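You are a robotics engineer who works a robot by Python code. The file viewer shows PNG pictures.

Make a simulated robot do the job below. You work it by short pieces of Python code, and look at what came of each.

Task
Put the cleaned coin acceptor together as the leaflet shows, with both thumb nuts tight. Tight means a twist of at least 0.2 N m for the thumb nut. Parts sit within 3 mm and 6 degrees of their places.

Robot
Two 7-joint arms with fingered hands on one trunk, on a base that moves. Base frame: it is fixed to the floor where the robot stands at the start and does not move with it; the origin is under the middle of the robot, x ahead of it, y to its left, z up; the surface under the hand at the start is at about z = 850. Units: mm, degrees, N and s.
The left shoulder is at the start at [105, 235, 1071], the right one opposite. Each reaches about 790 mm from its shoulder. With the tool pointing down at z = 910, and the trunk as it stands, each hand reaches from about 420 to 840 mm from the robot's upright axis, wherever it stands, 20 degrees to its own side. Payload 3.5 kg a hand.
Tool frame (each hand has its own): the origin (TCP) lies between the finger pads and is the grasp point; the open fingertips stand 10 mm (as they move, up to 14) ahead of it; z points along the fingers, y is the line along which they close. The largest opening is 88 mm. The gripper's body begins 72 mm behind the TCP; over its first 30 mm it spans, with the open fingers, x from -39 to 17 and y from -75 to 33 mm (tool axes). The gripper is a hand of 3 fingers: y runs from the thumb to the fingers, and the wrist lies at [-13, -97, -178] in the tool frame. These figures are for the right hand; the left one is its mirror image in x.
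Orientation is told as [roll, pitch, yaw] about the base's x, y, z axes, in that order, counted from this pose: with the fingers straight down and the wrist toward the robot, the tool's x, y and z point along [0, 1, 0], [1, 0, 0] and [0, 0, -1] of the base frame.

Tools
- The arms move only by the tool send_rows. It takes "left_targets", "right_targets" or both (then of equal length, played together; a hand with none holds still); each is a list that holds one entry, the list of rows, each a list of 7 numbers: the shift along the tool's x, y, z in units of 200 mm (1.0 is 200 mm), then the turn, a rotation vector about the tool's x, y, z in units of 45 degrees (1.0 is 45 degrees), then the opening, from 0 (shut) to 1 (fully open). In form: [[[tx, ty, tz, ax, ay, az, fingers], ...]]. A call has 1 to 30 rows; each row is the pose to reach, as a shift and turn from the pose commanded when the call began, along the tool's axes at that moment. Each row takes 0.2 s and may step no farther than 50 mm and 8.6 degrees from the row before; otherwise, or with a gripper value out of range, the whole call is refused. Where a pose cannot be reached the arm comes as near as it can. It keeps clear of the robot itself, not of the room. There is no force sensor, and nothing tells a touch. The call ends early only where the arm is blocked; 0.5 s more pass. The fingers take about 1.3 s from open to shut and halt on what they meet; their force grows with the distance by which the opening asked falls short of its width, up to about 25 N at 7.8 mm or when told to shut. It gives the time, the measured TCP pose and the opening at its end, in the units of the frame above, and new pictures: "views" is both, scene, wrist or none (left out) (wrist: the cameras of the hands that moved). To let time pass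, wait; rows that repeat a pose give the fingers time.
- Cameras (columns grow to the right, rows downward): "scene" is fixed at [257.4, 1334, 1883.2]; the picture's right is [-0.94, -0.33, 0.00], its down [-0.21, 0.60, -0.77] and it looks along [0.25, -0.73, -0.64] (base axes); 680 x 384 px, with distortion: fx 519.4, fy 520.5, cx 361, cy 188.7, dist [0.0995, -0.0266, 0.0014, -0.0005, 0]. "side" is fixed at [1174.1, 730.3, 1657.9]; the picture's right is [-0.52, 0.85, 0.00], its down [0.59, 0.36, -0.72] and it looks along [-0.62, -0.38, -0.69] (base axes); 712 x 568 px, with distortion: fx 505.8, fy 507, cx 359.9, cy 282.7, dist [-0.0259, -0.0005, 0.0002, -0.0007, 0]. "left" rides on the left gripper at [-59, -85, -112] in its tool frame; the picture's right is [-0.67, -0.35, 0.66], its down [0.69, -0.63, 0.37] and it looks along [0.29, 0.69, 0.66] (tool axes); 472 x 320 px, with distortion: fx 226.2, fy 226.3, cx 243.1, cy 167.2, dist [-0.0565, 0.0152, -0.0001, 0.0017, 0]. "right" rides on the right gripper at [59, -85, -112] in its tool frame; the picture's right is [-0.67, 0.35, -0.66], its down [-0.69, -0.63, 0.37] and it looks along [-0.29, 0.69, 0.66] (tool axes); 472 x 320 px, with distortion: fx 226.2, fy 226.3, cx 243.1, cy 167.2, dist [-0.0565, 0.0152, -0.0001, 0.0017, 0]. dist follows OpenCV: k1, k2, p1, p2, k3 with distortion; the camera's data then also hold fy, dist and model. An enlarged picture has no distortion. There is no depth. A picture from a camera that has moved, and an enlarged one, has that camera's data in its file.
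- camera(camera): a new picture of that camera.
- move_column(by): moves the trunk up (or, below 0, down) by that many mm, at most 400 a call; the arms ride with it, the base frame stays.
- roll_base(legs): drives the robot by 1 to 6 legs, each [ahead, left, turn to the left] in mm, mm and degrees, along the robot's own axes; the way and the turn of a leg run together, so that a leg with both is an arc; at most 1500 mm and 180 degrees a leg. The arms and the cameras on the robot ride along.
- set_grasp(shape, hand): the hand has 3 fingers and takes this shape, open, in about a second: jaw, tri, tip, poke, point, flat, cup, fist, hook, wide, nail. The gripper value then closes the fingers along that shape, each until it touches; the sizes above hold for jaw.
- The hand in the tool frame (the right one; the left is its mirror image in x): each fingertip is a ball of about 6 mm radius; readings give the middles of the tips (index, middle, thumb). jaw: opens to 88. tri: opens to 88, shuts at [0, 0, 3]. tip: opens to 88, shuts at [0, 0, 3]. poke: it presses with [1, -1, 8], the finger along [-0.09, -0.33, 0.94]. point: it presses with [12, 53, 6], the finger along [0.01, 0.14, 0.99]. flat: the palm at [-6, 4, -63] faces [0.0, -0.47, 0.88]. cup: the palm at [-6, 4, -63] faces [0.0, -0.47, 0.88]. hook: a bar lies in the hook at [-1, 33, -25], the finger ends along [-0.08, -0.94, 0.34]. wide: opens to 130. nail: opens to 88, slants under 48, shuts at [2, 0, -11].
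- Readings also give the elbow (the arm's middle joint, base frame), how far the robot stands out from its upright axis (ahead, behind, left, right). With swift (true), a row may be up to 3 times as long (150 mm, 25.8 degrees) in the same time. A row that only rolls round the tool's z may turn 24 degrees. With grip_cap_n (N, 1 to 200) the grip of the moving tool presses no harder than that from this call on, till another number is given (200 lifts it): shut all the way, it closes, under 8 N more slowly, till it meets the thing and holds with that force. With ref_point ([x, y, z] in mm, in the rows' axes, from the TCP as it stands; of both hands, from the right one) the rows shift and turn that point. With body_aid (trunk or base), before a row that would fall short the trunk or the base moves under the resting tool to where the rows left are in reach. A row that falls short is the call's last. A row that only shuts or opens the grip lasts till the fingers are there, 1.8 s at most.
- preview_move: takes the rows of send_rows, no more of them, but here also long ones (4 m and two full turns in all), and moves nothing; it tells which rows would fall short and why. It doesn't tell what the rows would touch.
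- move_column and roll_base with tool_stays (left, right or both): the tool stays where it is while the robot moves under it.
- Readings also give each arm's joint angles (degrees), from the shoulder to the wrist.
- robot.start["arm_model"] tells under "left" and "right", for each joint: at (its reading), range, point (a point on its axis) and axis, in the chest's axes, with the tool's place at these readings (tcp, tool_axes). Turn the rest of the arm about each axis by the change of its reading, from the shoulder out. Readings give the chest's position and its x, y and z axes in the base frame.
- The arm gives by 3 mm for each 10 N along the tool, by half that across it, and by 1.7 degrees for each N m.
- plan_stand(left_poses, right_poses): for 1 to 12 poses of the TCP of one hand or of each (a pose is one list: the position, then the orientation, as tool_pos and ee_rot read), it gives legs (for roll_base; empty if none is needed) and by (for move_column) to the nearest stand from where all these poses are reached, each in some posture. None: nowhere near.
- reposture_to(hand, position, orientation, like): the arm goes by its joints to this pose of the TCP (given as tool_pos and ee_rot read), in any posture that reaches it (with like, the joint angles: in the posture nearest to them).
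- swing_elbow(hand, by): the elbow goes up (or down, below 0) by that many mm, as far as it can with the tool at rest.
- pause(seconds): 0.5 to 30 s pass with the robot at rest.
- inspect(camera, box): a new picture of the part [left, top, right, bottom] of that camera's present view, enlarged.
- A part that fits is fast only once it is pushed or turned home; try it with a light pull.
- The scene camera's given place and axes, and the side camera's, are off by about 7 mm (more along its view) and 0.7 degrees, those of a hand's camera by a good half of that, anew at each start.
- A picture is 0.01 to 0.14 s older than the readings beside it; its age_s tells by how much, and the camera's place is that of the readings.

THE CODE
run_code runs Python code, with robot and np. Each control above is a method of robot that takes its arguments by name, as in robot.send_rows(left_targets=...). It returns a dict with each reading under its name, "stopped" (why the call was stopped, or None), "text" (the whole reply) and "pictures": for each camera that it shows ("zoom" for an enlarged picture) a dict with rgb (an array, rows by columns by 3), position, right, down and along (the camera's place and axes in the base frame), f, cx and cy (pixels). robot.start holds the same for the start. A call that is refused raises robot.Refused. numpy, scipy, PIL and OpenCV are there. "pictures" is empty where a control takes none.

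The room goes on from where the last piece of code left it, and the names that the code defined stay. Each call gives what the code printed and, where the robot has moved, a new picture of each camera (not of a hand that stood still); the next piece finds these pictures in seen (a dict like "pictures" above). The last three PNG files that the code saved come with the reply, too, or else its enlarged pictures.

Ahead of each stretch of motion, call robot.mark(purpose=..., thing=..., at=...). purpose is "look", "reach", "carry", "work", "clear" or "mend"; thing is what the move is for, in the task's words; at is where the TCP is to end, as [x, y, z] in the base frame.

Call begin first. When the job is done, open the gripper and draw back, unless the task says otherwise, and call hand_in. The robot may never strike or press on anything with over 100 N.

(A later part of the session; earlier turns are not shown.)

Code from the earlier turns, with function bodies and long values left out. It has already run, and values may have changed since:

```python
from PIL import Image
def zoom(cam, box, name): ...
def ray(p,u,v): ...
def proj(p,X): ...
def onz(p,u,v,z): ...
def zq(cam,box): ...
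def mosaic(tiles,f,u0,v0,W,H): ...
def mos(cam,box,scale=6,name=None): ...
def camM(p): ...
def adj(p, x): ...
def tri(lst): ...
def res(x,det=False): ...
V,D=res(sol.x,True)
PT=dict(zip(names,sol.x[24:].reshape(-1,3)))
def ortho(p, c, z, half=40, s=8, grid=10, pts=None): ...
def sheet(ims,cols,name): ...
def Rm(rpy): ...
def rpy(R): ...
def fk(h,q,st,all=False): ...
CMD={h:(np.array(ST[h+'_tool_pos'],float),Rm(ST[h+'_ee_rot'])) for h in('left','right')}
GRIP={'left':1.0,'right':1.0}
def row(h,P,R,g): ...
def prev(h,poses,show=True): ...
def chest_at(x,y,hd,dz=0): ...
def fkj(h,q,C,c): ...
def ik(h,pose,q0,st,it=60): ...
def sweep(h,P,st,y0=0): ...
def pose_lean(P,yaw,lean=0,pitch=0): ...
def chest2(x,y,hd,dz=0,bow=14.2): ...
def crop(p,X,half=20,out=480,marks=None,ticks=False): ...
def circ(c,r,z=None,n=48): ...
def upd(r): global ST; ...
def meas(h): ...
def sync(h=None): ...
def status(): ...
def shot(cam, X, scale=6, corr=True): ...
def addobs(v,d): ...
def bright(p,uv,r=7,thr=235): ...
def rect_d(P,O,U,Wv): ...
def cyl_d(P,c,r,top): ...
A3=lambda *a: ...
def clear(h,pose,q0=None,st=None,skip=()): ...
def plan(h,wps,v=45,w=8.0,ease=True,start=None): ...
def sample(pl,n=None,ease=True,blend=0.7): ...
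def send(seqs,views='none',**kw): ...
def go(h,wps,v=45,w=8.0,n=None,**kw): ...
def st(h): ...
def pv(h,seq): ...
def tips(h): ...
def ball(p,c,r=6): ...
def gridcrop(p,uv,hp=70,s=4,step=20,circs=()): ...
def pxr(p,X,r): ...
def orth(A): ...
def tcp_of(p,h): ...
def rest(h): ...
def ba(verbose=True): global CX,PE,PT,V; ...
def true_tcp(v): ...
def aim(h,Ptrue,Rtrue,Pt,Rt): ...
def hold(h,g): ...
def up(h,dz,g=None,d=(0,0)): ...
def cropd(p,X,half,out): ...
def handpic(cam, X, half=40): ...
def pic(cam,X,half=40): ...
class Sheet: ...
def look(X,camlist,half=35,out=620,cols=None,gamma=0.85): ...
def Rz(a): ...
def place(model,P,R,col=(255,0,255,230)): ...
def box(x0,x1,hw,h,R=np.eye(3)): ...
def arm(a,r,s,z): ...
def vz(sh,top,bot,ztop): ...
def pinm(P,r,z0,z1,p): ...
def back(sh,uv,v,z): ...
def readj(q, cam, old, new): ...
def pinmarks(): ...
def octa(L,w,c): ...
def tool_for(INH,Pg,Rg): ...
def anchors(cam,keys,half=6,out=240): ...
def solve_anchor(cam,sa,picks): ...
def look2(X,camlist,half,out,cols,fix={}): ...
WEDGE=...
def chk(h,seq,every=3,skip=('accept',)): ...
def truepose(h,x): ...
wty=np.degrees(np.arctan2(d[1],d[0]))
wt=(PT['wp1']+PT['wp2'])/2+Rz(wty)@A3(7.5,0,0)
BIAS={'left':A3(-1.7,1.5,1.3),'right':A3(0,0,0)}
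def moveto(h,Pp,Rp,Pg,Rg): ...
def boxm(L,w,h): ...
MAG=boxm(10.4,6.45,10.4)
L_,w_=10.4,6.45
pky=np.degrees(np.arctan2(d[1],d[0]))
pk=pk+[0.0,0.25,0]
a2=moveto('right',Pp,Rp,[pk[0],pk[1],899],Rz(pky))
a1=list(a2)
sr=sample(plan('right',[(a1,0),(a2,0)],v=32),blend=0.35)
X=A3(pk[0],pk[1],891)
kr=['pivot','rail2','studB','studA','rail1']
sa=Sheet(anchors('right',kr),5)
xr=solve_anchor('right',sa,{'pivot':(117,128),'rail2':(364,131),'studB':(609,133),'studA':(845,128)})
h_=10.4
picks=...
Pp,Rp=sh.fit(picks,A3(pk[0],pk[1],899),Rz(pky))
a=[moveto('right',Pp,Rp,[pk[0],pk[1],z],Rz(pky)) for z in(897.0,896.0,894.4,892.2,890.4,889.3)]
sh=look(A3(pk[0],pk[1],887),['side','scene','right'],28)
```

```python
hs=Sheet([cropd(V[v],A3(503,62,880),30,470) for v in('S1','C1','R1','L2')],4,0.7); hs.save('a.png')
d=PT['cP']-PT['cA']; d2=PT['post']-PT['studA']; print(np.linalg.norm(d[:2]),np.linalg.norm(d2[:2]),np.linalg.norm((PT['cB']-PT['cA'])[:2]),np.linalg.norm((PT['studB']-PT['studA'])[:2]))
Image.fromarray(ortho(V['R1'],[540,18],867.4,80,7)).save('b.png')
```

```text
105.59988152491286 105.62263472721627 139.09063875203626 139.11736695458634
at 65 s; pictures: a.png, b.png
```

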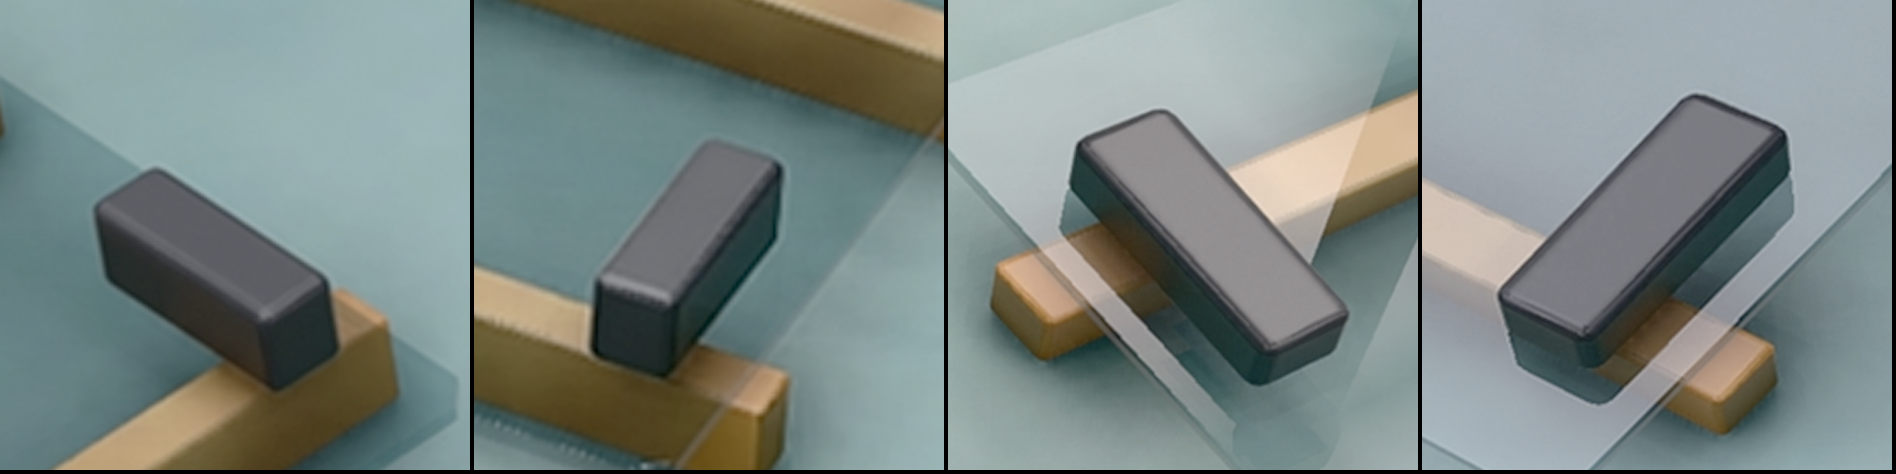

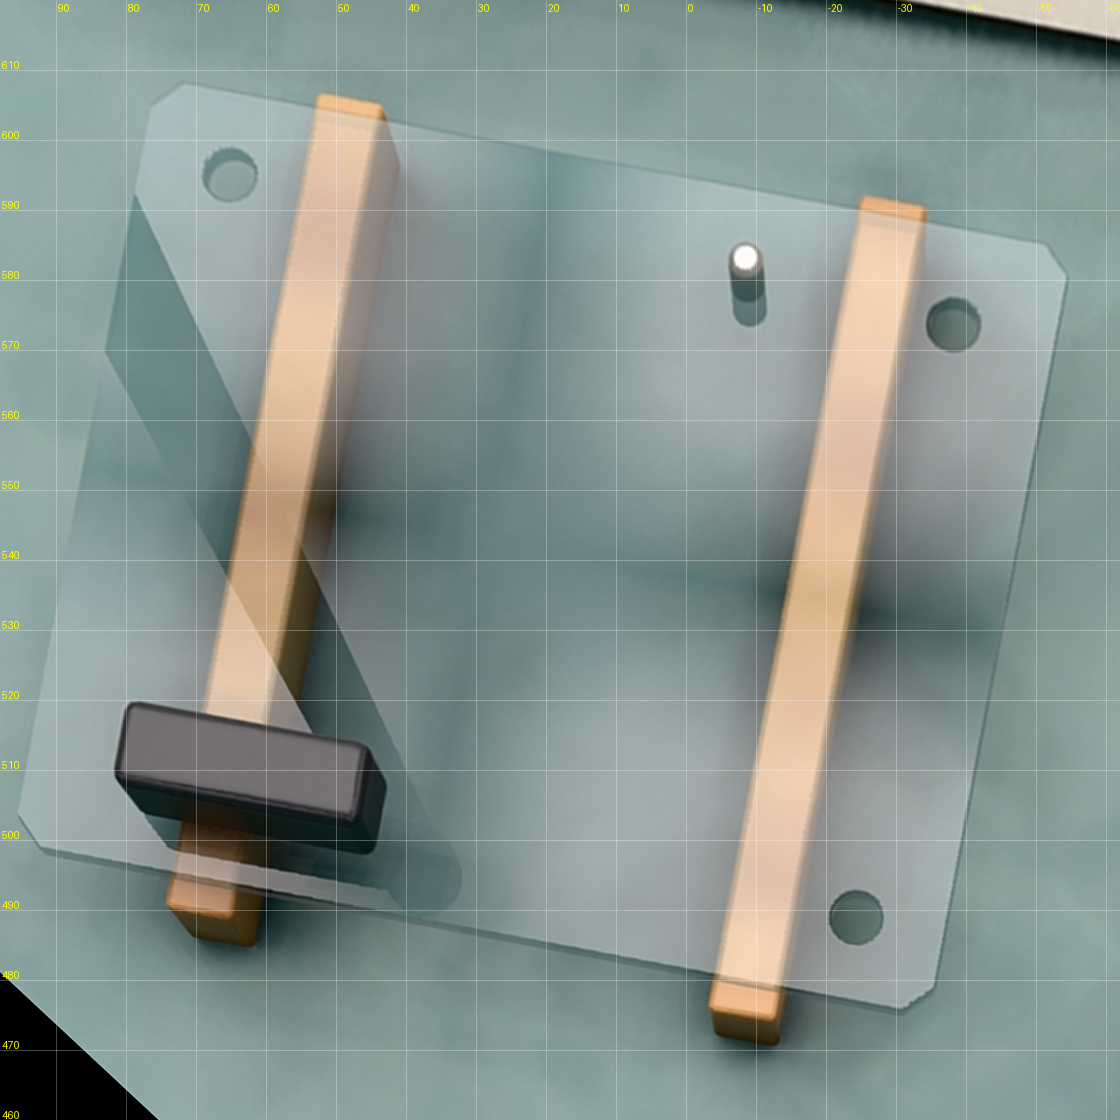

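```python
hc=[hs.tri((265,316),(596,281),(1163,109),(1498,295)),hs.tri((328,277),(672,304),(1076,143),(1587,340)),hs.tri((94,207),(712,139),(1350,314),(1694,93)),hs.tri((158,167),(783,162),(1265,354),(1787,133))]
for c in hc: print(c[0].round(1),c[1])
HC=np.mean([c[0] for c in hc],0)
def ang(d): return np.degrees(np.arctan2(d[1],d[0]))
def rigid2(A,B):
    A=np.array(A);B=np.array(B); a=A-A.mean(0); b=B-B.mean(0)
    th=np.degrees(np.arctan2((a[:,0]*b[:,1]-a[:,1]*b[:,0]).sum(),(a[:,:2]*b[:,:2]).sum())); return th,A.mean(0),B.mean(0)
cvy=-100.0; C0=(PT['cA']+PT['cP']+PT['cB'])/3
loc=lambda X:Rz(cvy).T@(A3(*X)-C0)
cA,cP,cB,cpin,hcl=[loc(x) for x in(PT['cA'],PT['cP'],PT['cB'],PT['cpin'],HC)]
outl=np.array([loc((x,y,867.4)) for x,y in[(608.2,72),(585.1,-51.2),(580.4,-54.4),(479,-35.4),(476.1,-30.8),(499,92.3),(503.6,95.3),(605,76.6),(608.2,72)]])
print(np.round([cA,cP,cB,cpin,hcl],1),outl.round(1))
COV=[outl,circ(cA,4),circ(cP,4),circ(cB,4),circ(cpin,2.3)]+[m+hcl for m in boxm(17.7,5.8,12)]
th,_,CT=rigid2([cA,cP,cB],[PT['standA'],PT['standP'],PT['standB']]); print(th,CT); cty=th
gc=C0+Rz(cvy)@(hcl+[2,0,0]); print(gc)
hs.save('a.png',place(COV,C0,Rz(cvy)))
robot.mark(purpose='clear',thing='magnet',at=[416,-212,930])
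sr=[up('right',-0.5,0),up('right',-0.5,0.21),up('right',-0.5,0.21),up('right',5,0.21),up('right',18,0.21),up('right',38,0.21)]
send({'right':sr})
robot.mark(purpose='reach',thing='cover',at=[gc[0],gc[1],877])
sr=sample(plan('right',[([470,-60,940,0,-2,-10],0.4),([gc[0]-1.3,gc[1]-0.5,905,0,-2,-10],0.5)],v=42),blend=1.0)
pv('right',sr); send({'right':sr}); upd(robot.set_grasp(shape='jaw',hand='right')); GRIP['right']=1.0; st('right')
sh=look(HC+[0,0,8],['side','scene','right'],62); sh.save('b.png',place(COV,C0,Rz(cvy)))
Sheet([cropd(pic(c,A3(400,-185,886),70),A3(400,-185,886),65,900) for c in('side','scene')],2).save('c.png',place(MAG,A3(pk[0],pk[1],889),Rz(pky))+place(WEDGE,A3(wt[0],wt[1],888.6),Rz(wty)))
```

```text
[514.   75.8 880.3] [0.27 0.34 0.02 0.09]
[503.7  77.7 880.3] [0.12 0.23 0.11 0.39]
[507.8  42.7 880.1] [0.3  0.32 0.35 0.15]
[497.4  44.8 880.2] [0.27 0.33 0.06 0.23]
[[-70.8  30.8  -0. ]
 [ 34.8  27.6   0. ]
 [ 36.  -58.4  -0. ]
 [  5.   27.9   6. ]
 [-50.3 -56.6  12.9]] [[-79.6  42.3   0. ]
 [ 45.7  41.    0. ]
 [ 49.7  36.9   0. ]
 [ 48.6 -66.3   0. ]
 [ 44.6 -69.9   0. ]
 [-80.6 -68.7   0. ]
 [-84.4 -64.7   0. ]
 [-83.6  38.4   0. ]
 [-79.6  42.3   0. ]]
-100.01892382489442 [ 424.68949889 -193.21842203  889.78445854]
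[505.3752413   58.30925276 880.23269127]
right 9 every row is in reach
right t 70.5 [505.5, 57.9, 905.2] [-0.4, -2.0, -10.5] gap 79.5 meas-cmd [1.4 0.1 0.2] tips [[3.7, 46.0, 3.4], [-9.6, 45.3, 3.8], [-0.5, -48.7, 0.2]] q [116, 2, -104, 78, -133, 72, -96] elb [289.2, -165.4, 1219.7]
at 80 s; pictures: scene, right, side, a.png, b.png, c.png
```

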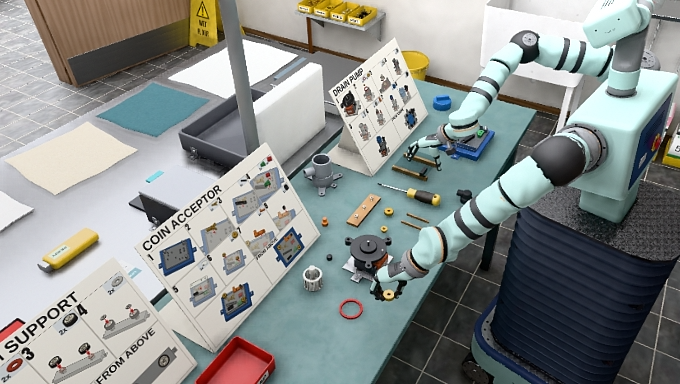

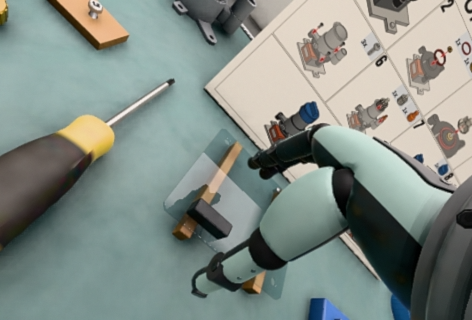

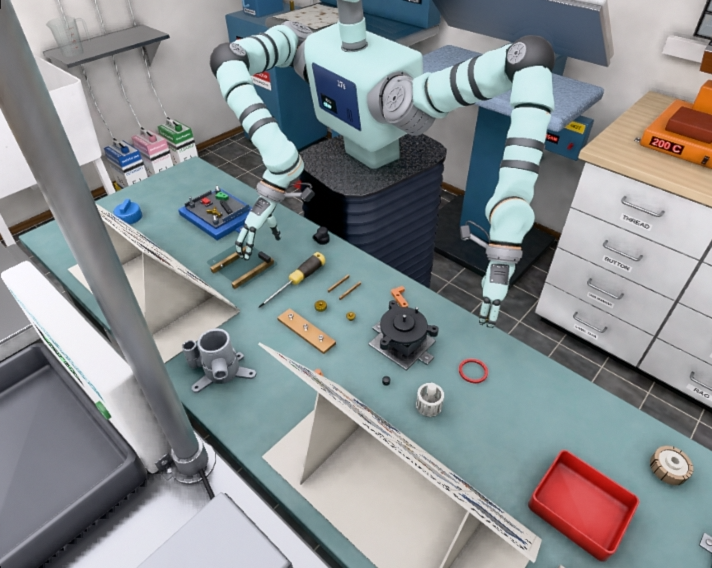

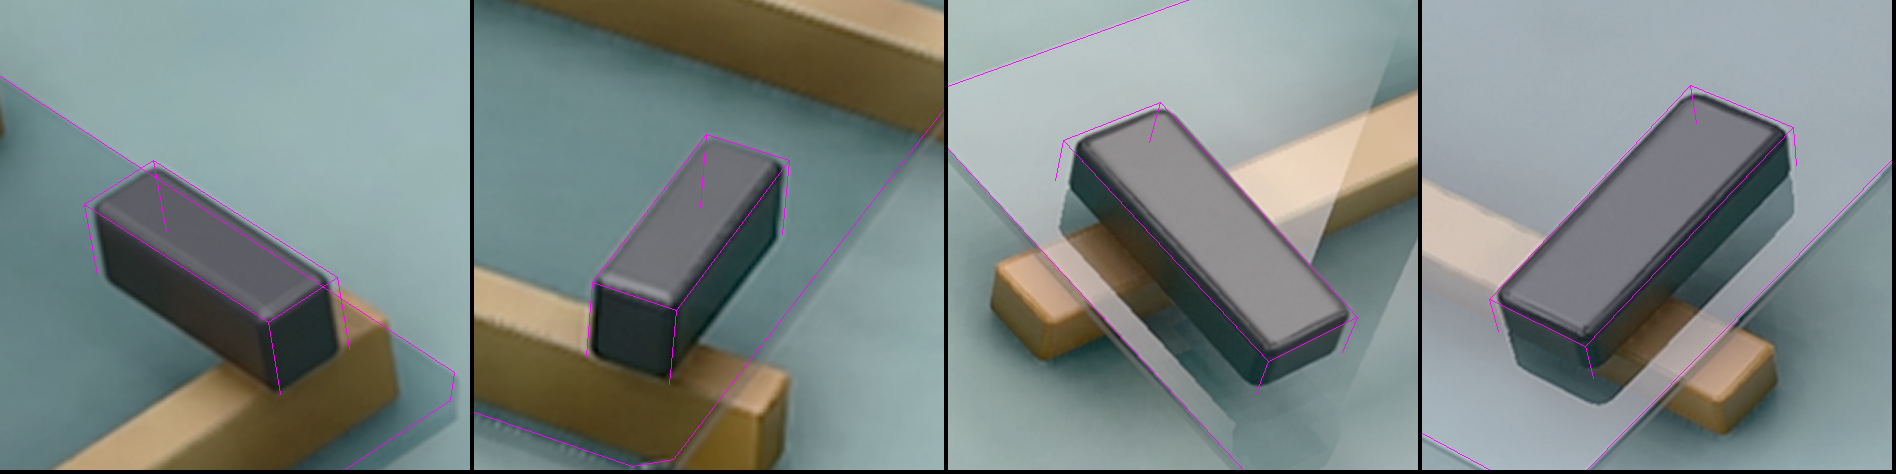

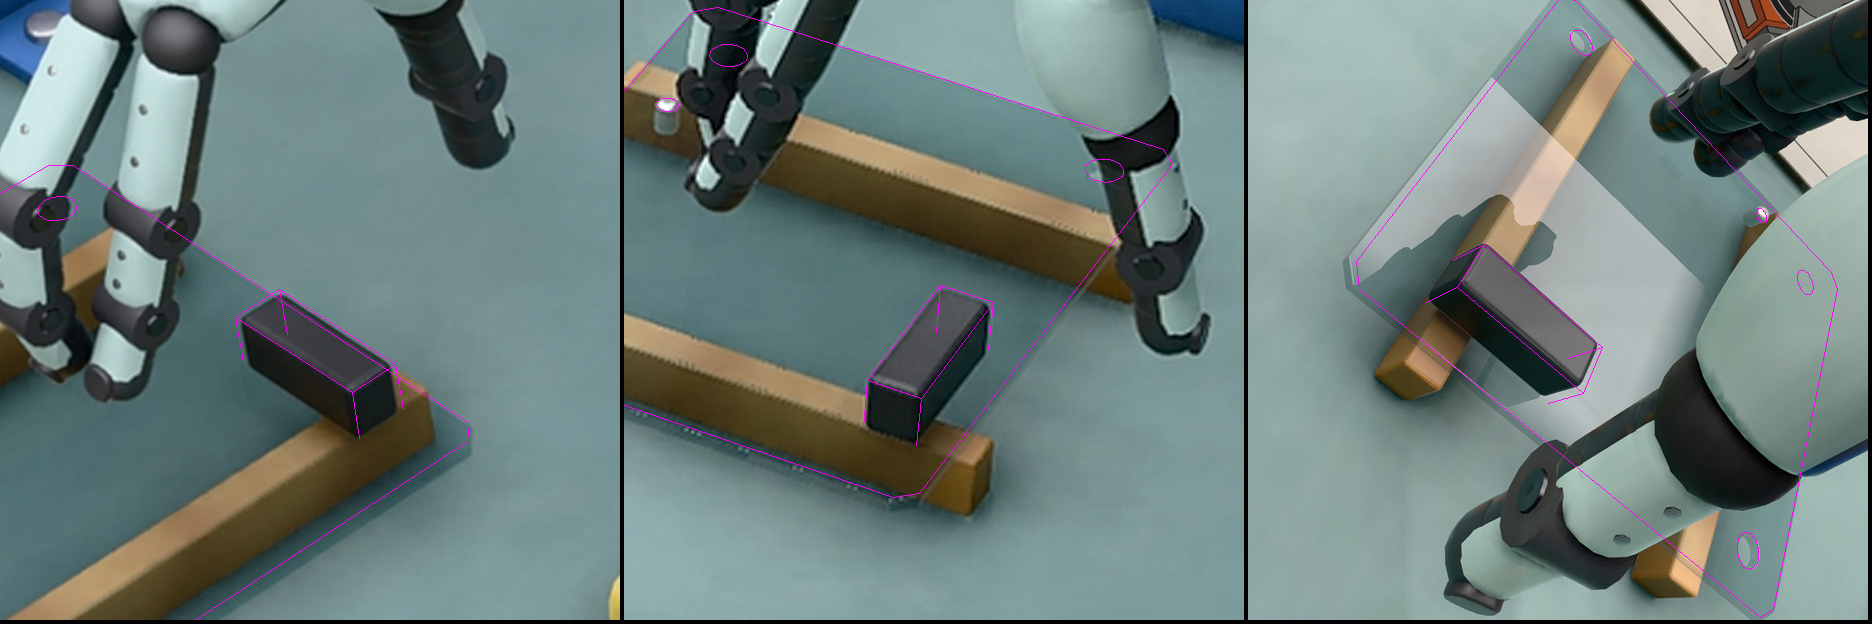

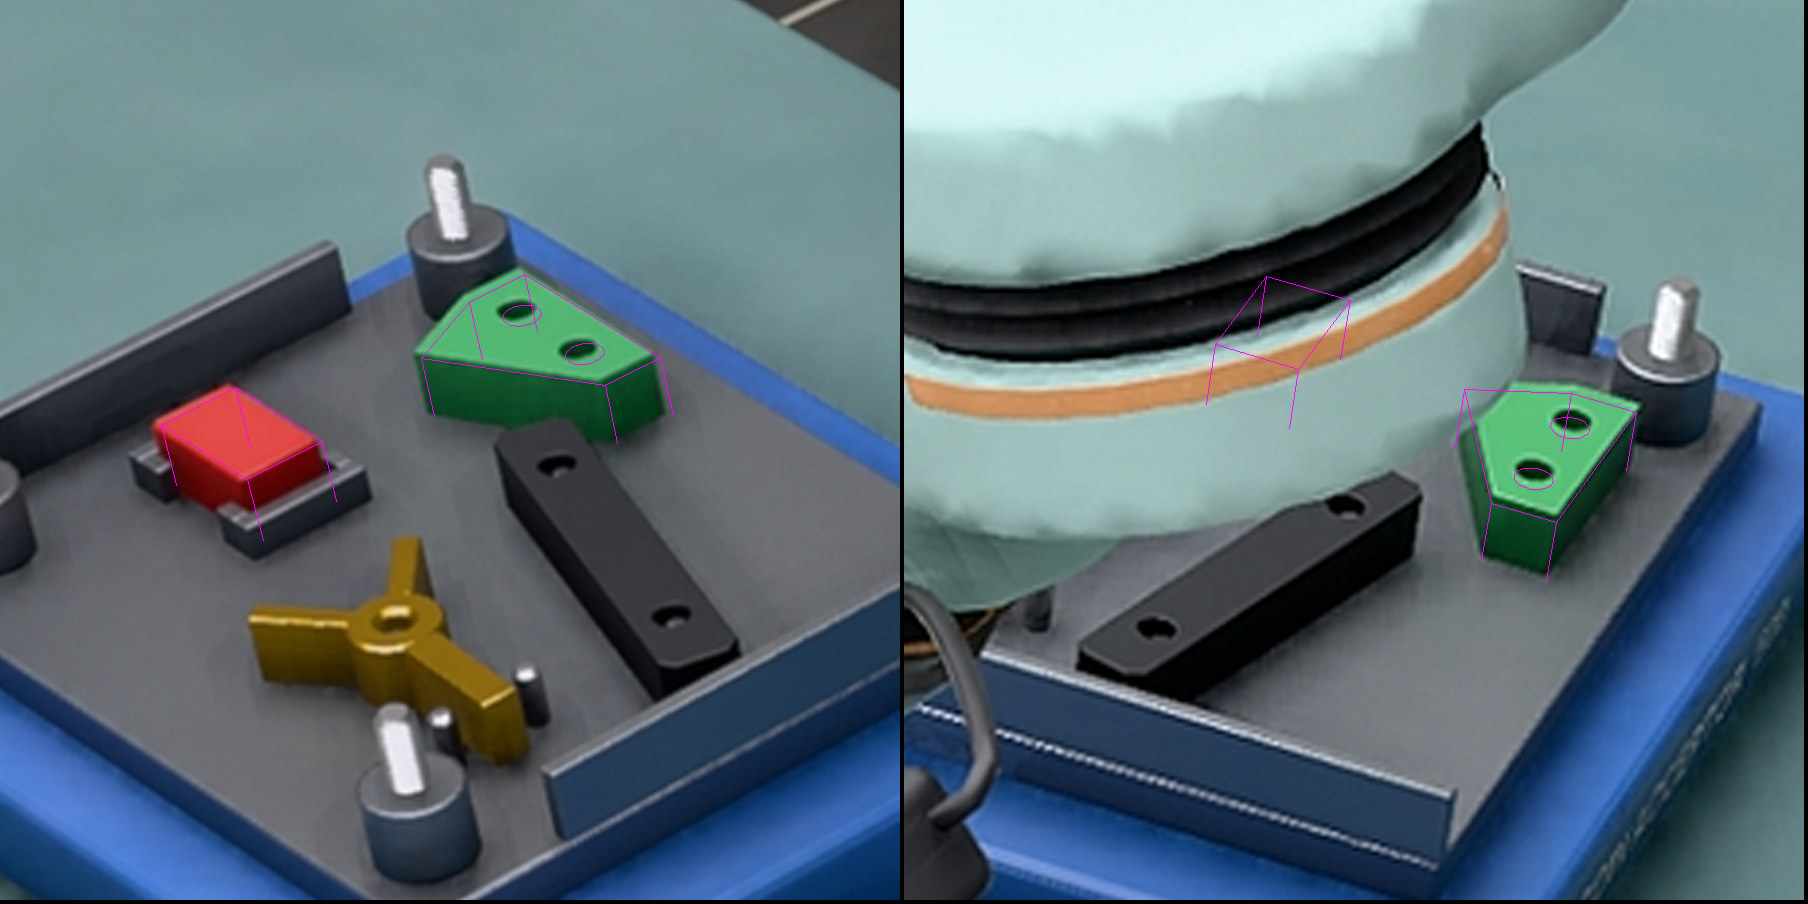

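```python
Rw=CMD['right'][1]; b=A3(1.0,0.2,0.5)
Pw=A3(gc[0],gc[1],874.2)-Rw@A3(0,-0.5,2.9)-b
sr=[(Pw+[0,0,z],Rw,g) for z,g in((26,0.72),(22,0.5),(16,0.34),(10,0.28),(4,0.27),(0,0.26))]
send({'right':sr}); send({'right':[hold('right',0)]},grip_cap_n=20); st('right'); st('left')
sh=look(HC+[0,0,-3],['side','scene','right'],32); sh.save('b.png',place(COV,C0,Rz(cvy)))
sh2=look(rest('left')[0],['side','scene','left'],30); sh2.save('c.png')
```

```text
right t 84.2 [507.2, 55.6, 876.2] [-0.4, -2.0, -10.5] gap 16.7 meas-cmd [ 2.4 -2.4 -0.4] tips [[4.2, 11.5, 2.2], [-9.3, 12.1, 3.1], [1.3, -7.7, 0.6]] q [113, 0, -106, 75, -135, 70, -94] elb [289.4, -156.8, 1198.7]
left t 84.2 [457.4, 590.9, 919.1] [0.0, 0.2, 20.2] gap 18.2 meas-cmd [-0.4  2.9  0.9] tips [[-7.0, 15.3, 3.4], [7.3, 13.7, 2.4], [0.5, -17.0, 2.8]] q [45, 133, -97, 109, 62, -5, 71] elb [177.5, 499.1, 1313.1]
at 84 s; pictures: scene, right, side, b.png, c.png
```

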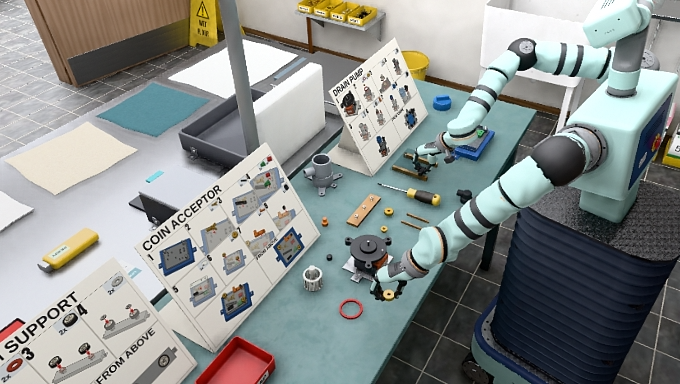

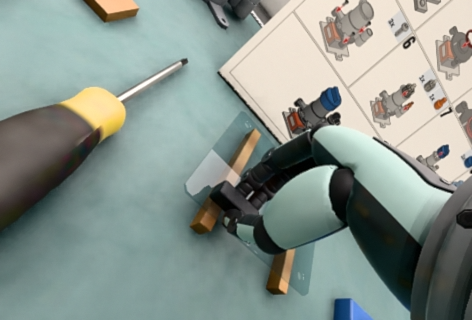

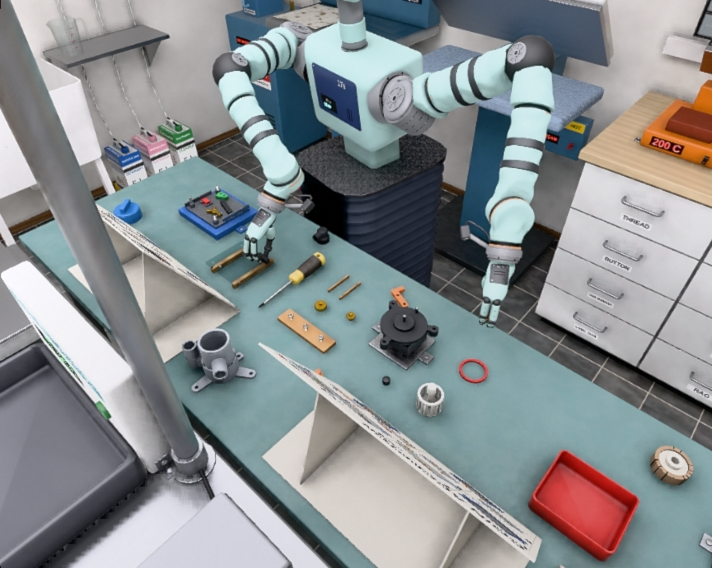

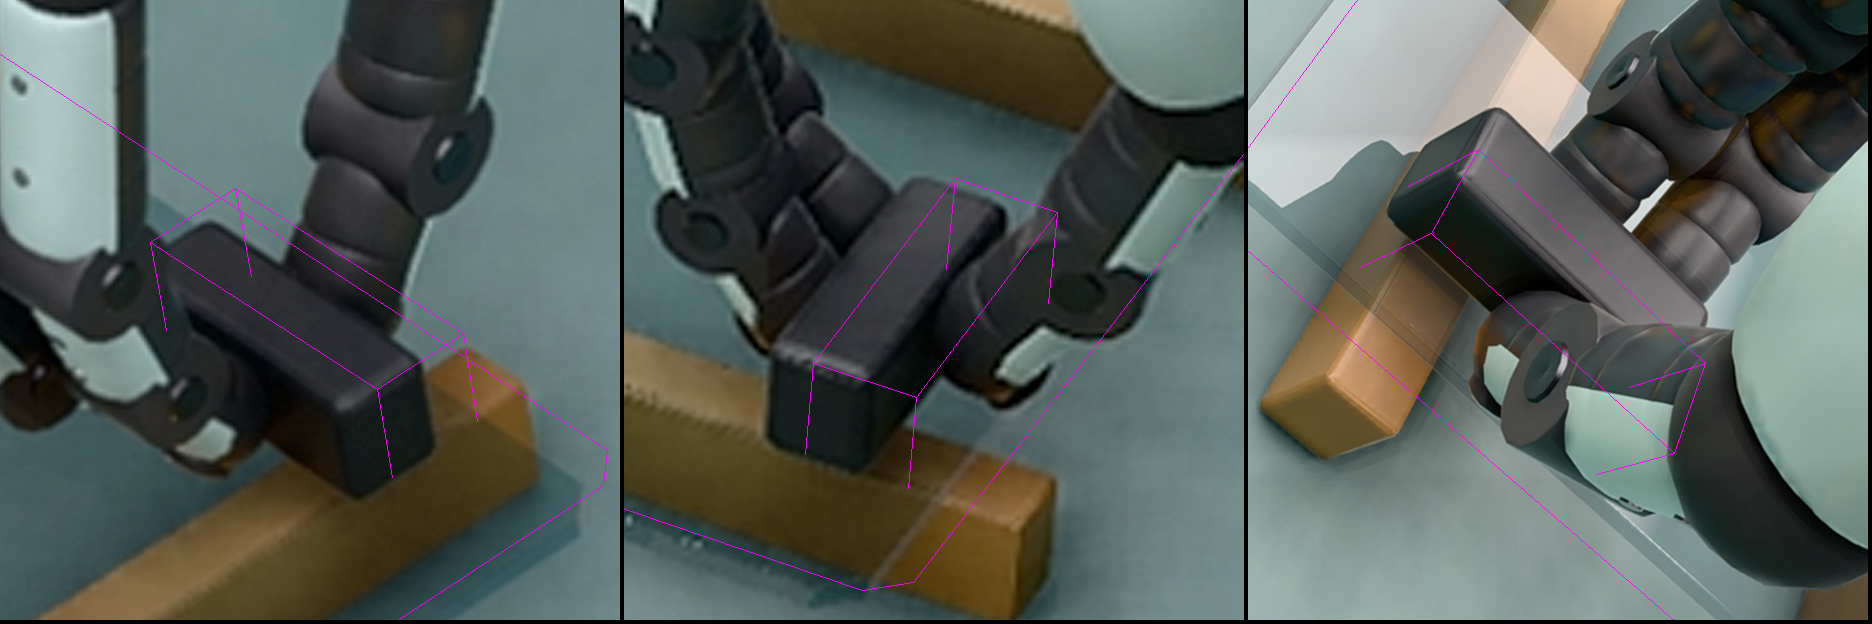

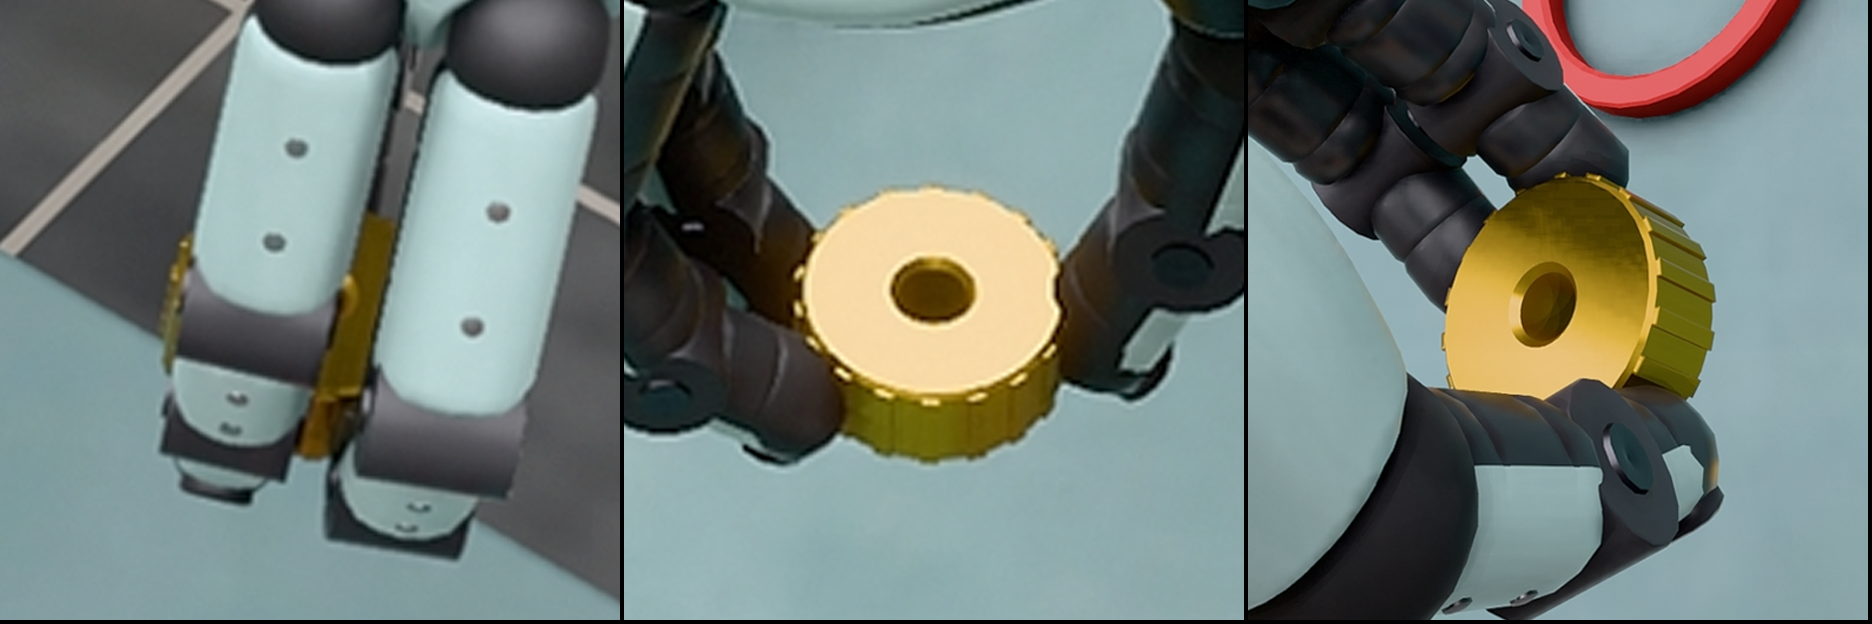

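```python
robot.mark(purpose='carry',thing='cover',at=[500,55,935])
send({'right':[up('right',z,d=(-z*0.1,-z*0.05)) for z in(2,6,12,20,30,41,51,58)]}); st('right')
Pt,Rt=rest('right')
Pg=C0+[0,-3,58]
sh=look(Pg+[-12,22,0],['side','scene','right'],92,940,2,gamma=0.9); sh.save('a.png',place(COV,Pg,Rz(cvy),(255,0,255,90)))
```

```text
right t 86.3 [501.8, 55.3, 933.4] [-0.4, -2.0, -10.4] gap 8.9 meas-cmd [ 2.8  0.2 -1.2] tips [[7.2, 8.8, 3.5], [-8.9, 11.2, 3.7], [1.1, -9.3, 0.3]] q [119, 6, -102, 81, -132, 74, -98] elb [285.9, -174.1, 1239.8]
at 86 s; pictures: scene, right, side, a.png
```

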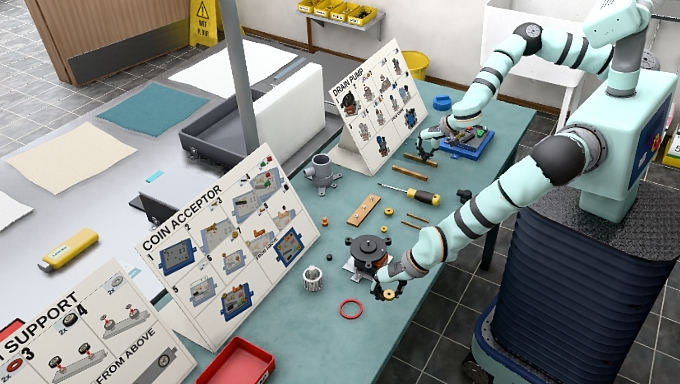

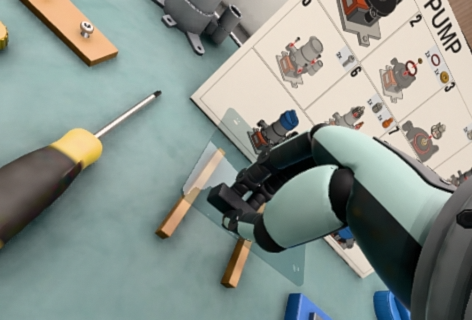

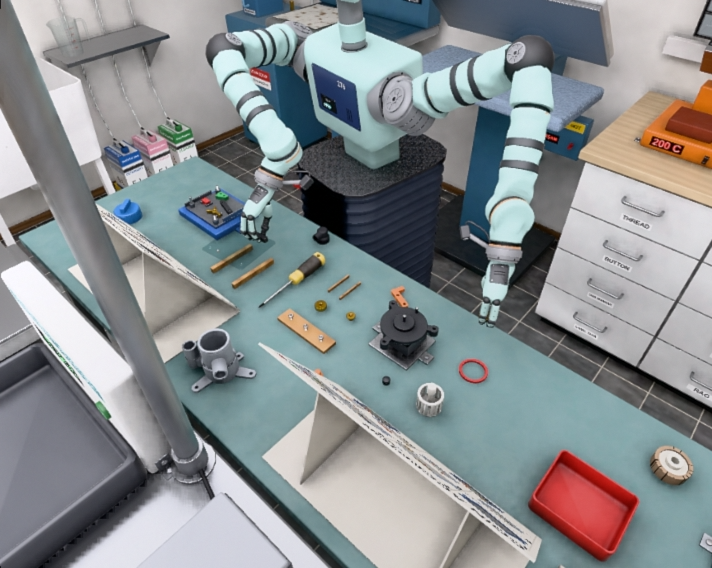

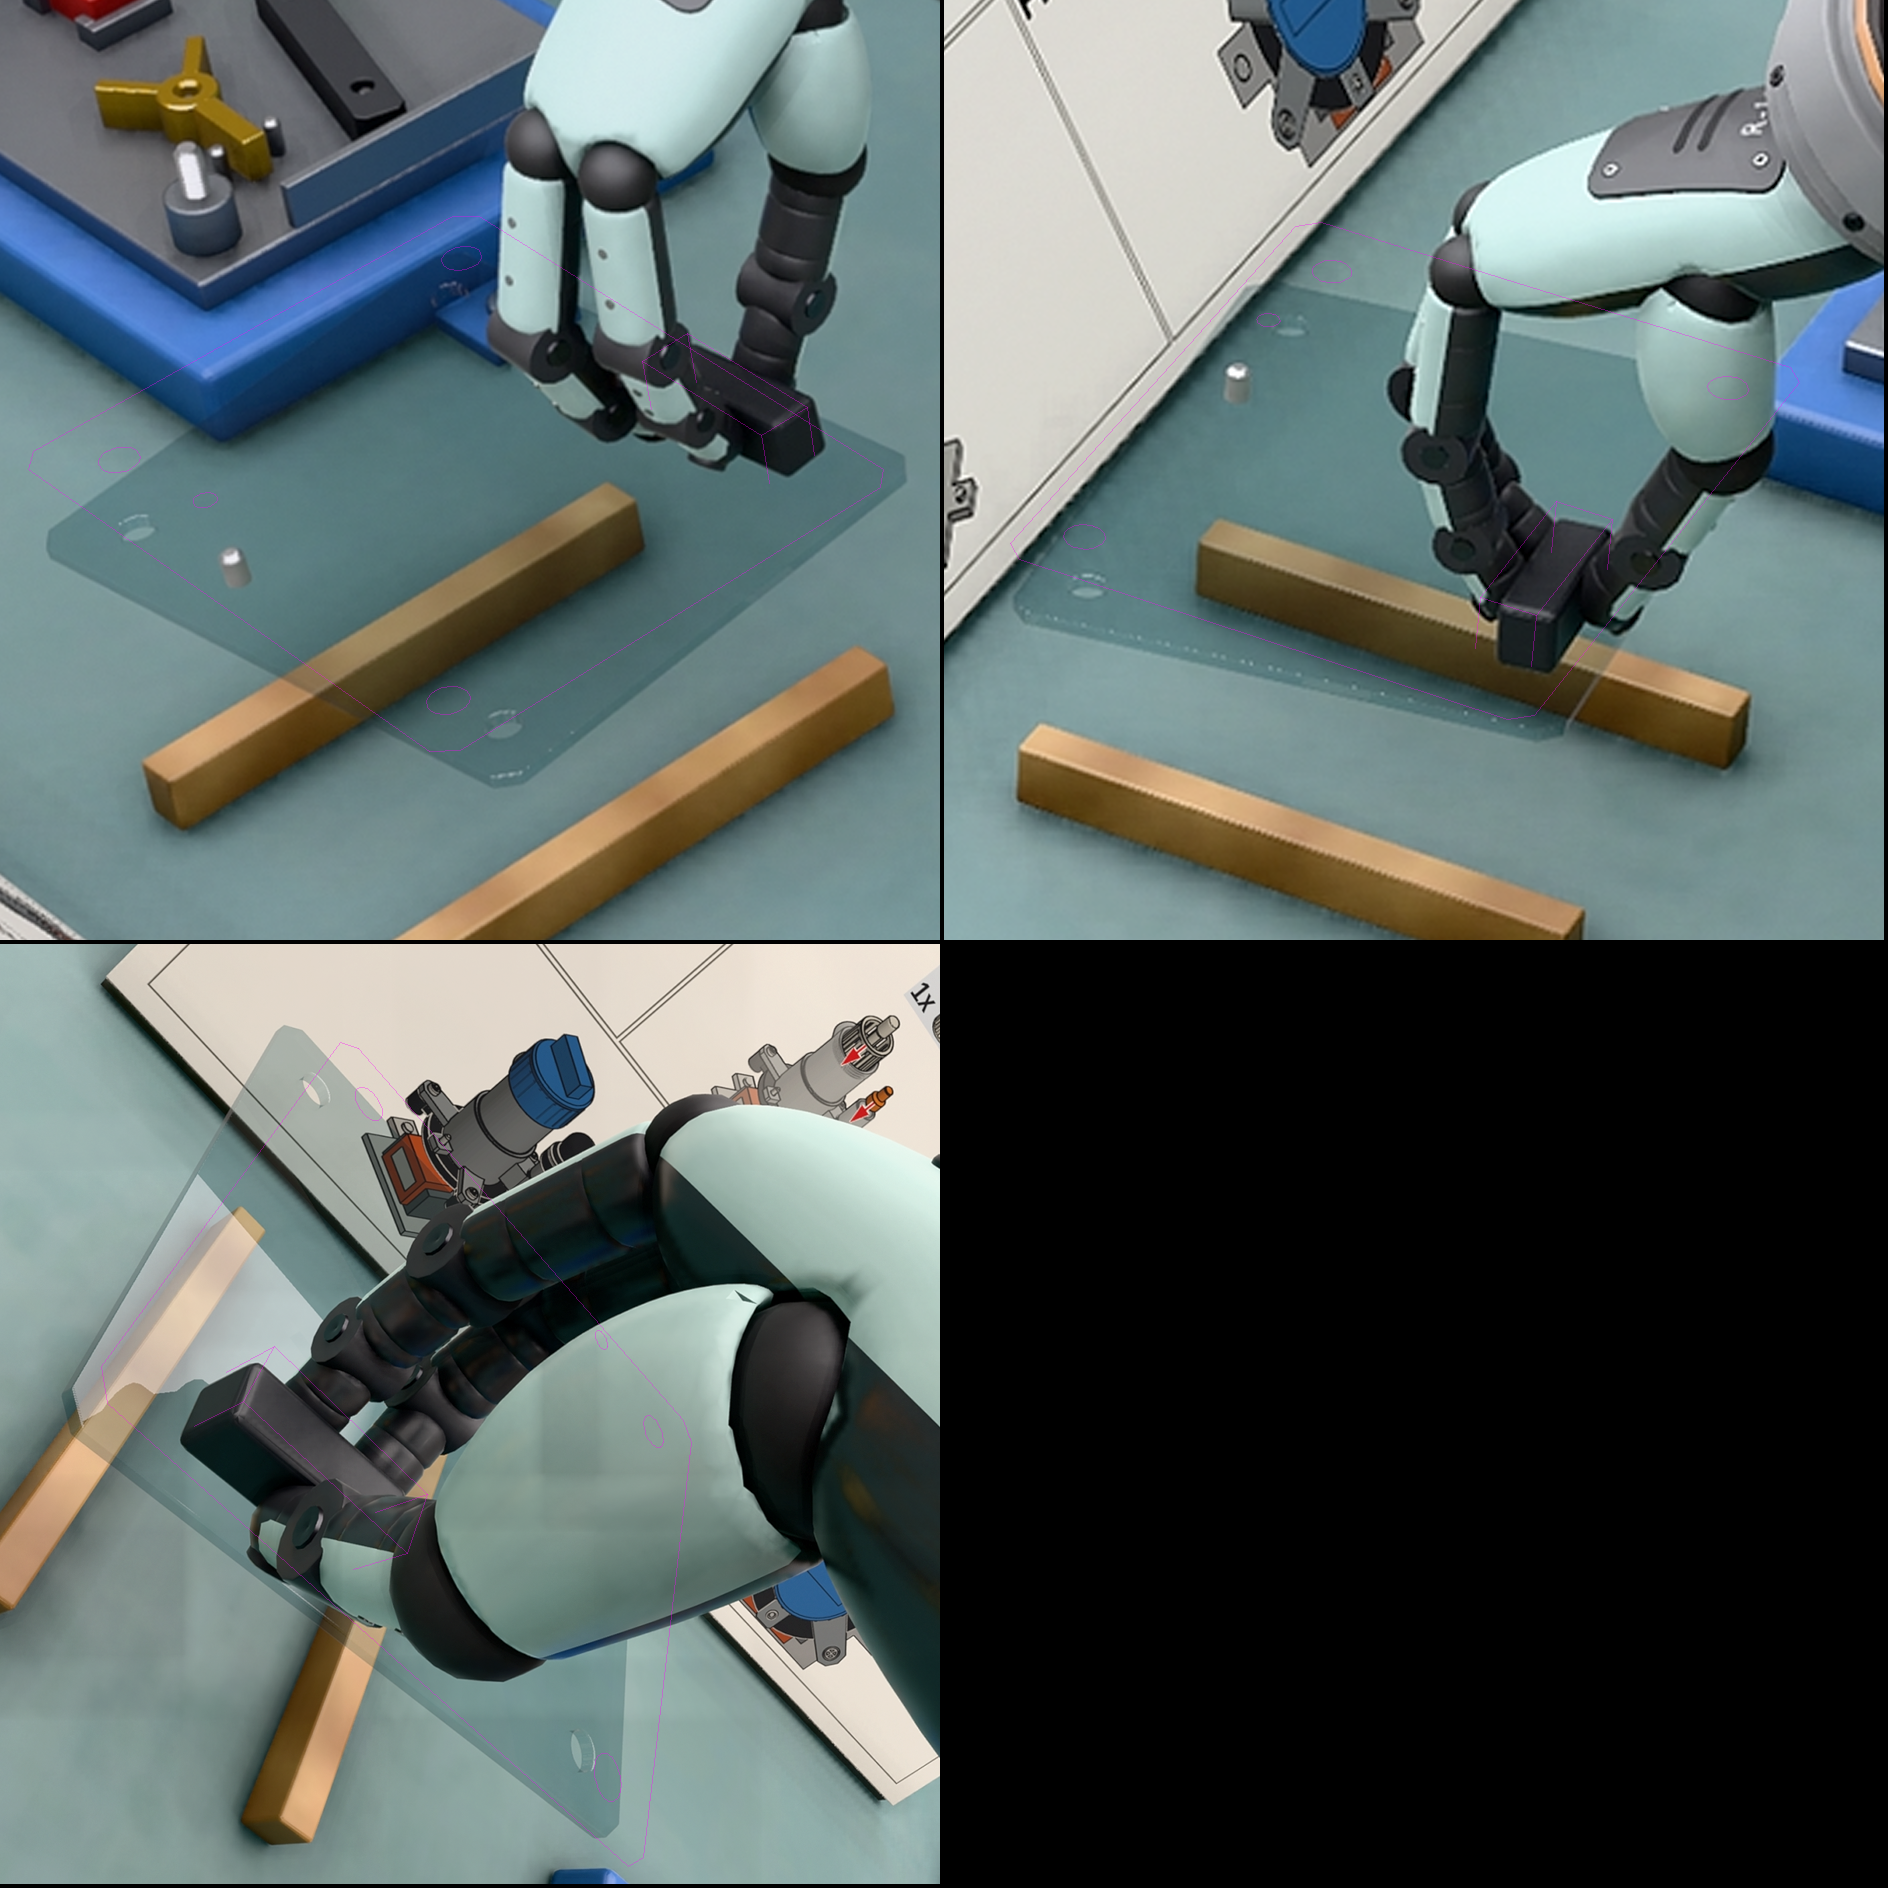

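```python
picks=[(cP,(135,526)),(cA,(503,721)),(cB,(449,293)),(cpin,(231,552)),(cA,(1088,584)),(cP,(1291,323)),(cpin,(1237,367)),(cA,(318,1089)),(cB,(586,1750)),(outl[6],(73,1390)),(outl[5],(83,1424))]
Pp,Rp=sh.fit(picks,Pg,Rz(cvy)); sh.save('a.png',place(COV,Pp,Rp))
print([(Pp+Rp@c).round(1) for c in outl[:8:2]])
a2=moveto('right',Pp,Rp,[CT[0],CT[1],918],Rz(cty)); print(np.round(a2,1))
a0=moveto('right',Pp,Rp,[Pp[0]-25,Pp[1]-45,936],Rz(cty)); a1=moveto('right',Pp,Rp,[CT[0]+3,CT[1]+6,936],Rz(cty))
sr=sample(plan('right',[(a0,0),(a1,0),(a2,0)],v=26,w=4),blend=0.6); pv('right',sr+[(A3(a2[0],a2[1],a2[2]-26),Rm(a2[3:]),0)]); chk('right',sr)
```

```text
fit [555.49   4.45 919.91] rpy [ -1.9   2.3 -94.9] res mm [0.9, 0.5, 0.6, 0.2, 0.7, 0.6, 0.1, 0.7, 0.5, 0.8, 0.9]
[array([604.4,  80.1, 921.8]), array([588. , -48.1, 916.7]), array([482.1, -34. , 920.5]), array([498.2,  93.9, 925.5])]
[ 372.6 -137.2  928.8   -2.2   -4.1  -15. ]
right 13 every row is in reach
worst (115, 'driver', 'h4', [494.0, 45.0, 938.0]) end q [128.0, 34.0, -122.0, 131.0, -152.0, 74.0, -67.0] elb [235.0, -297.0, 1319.0]
at 86 s; pictures: scene, side, a.png
```

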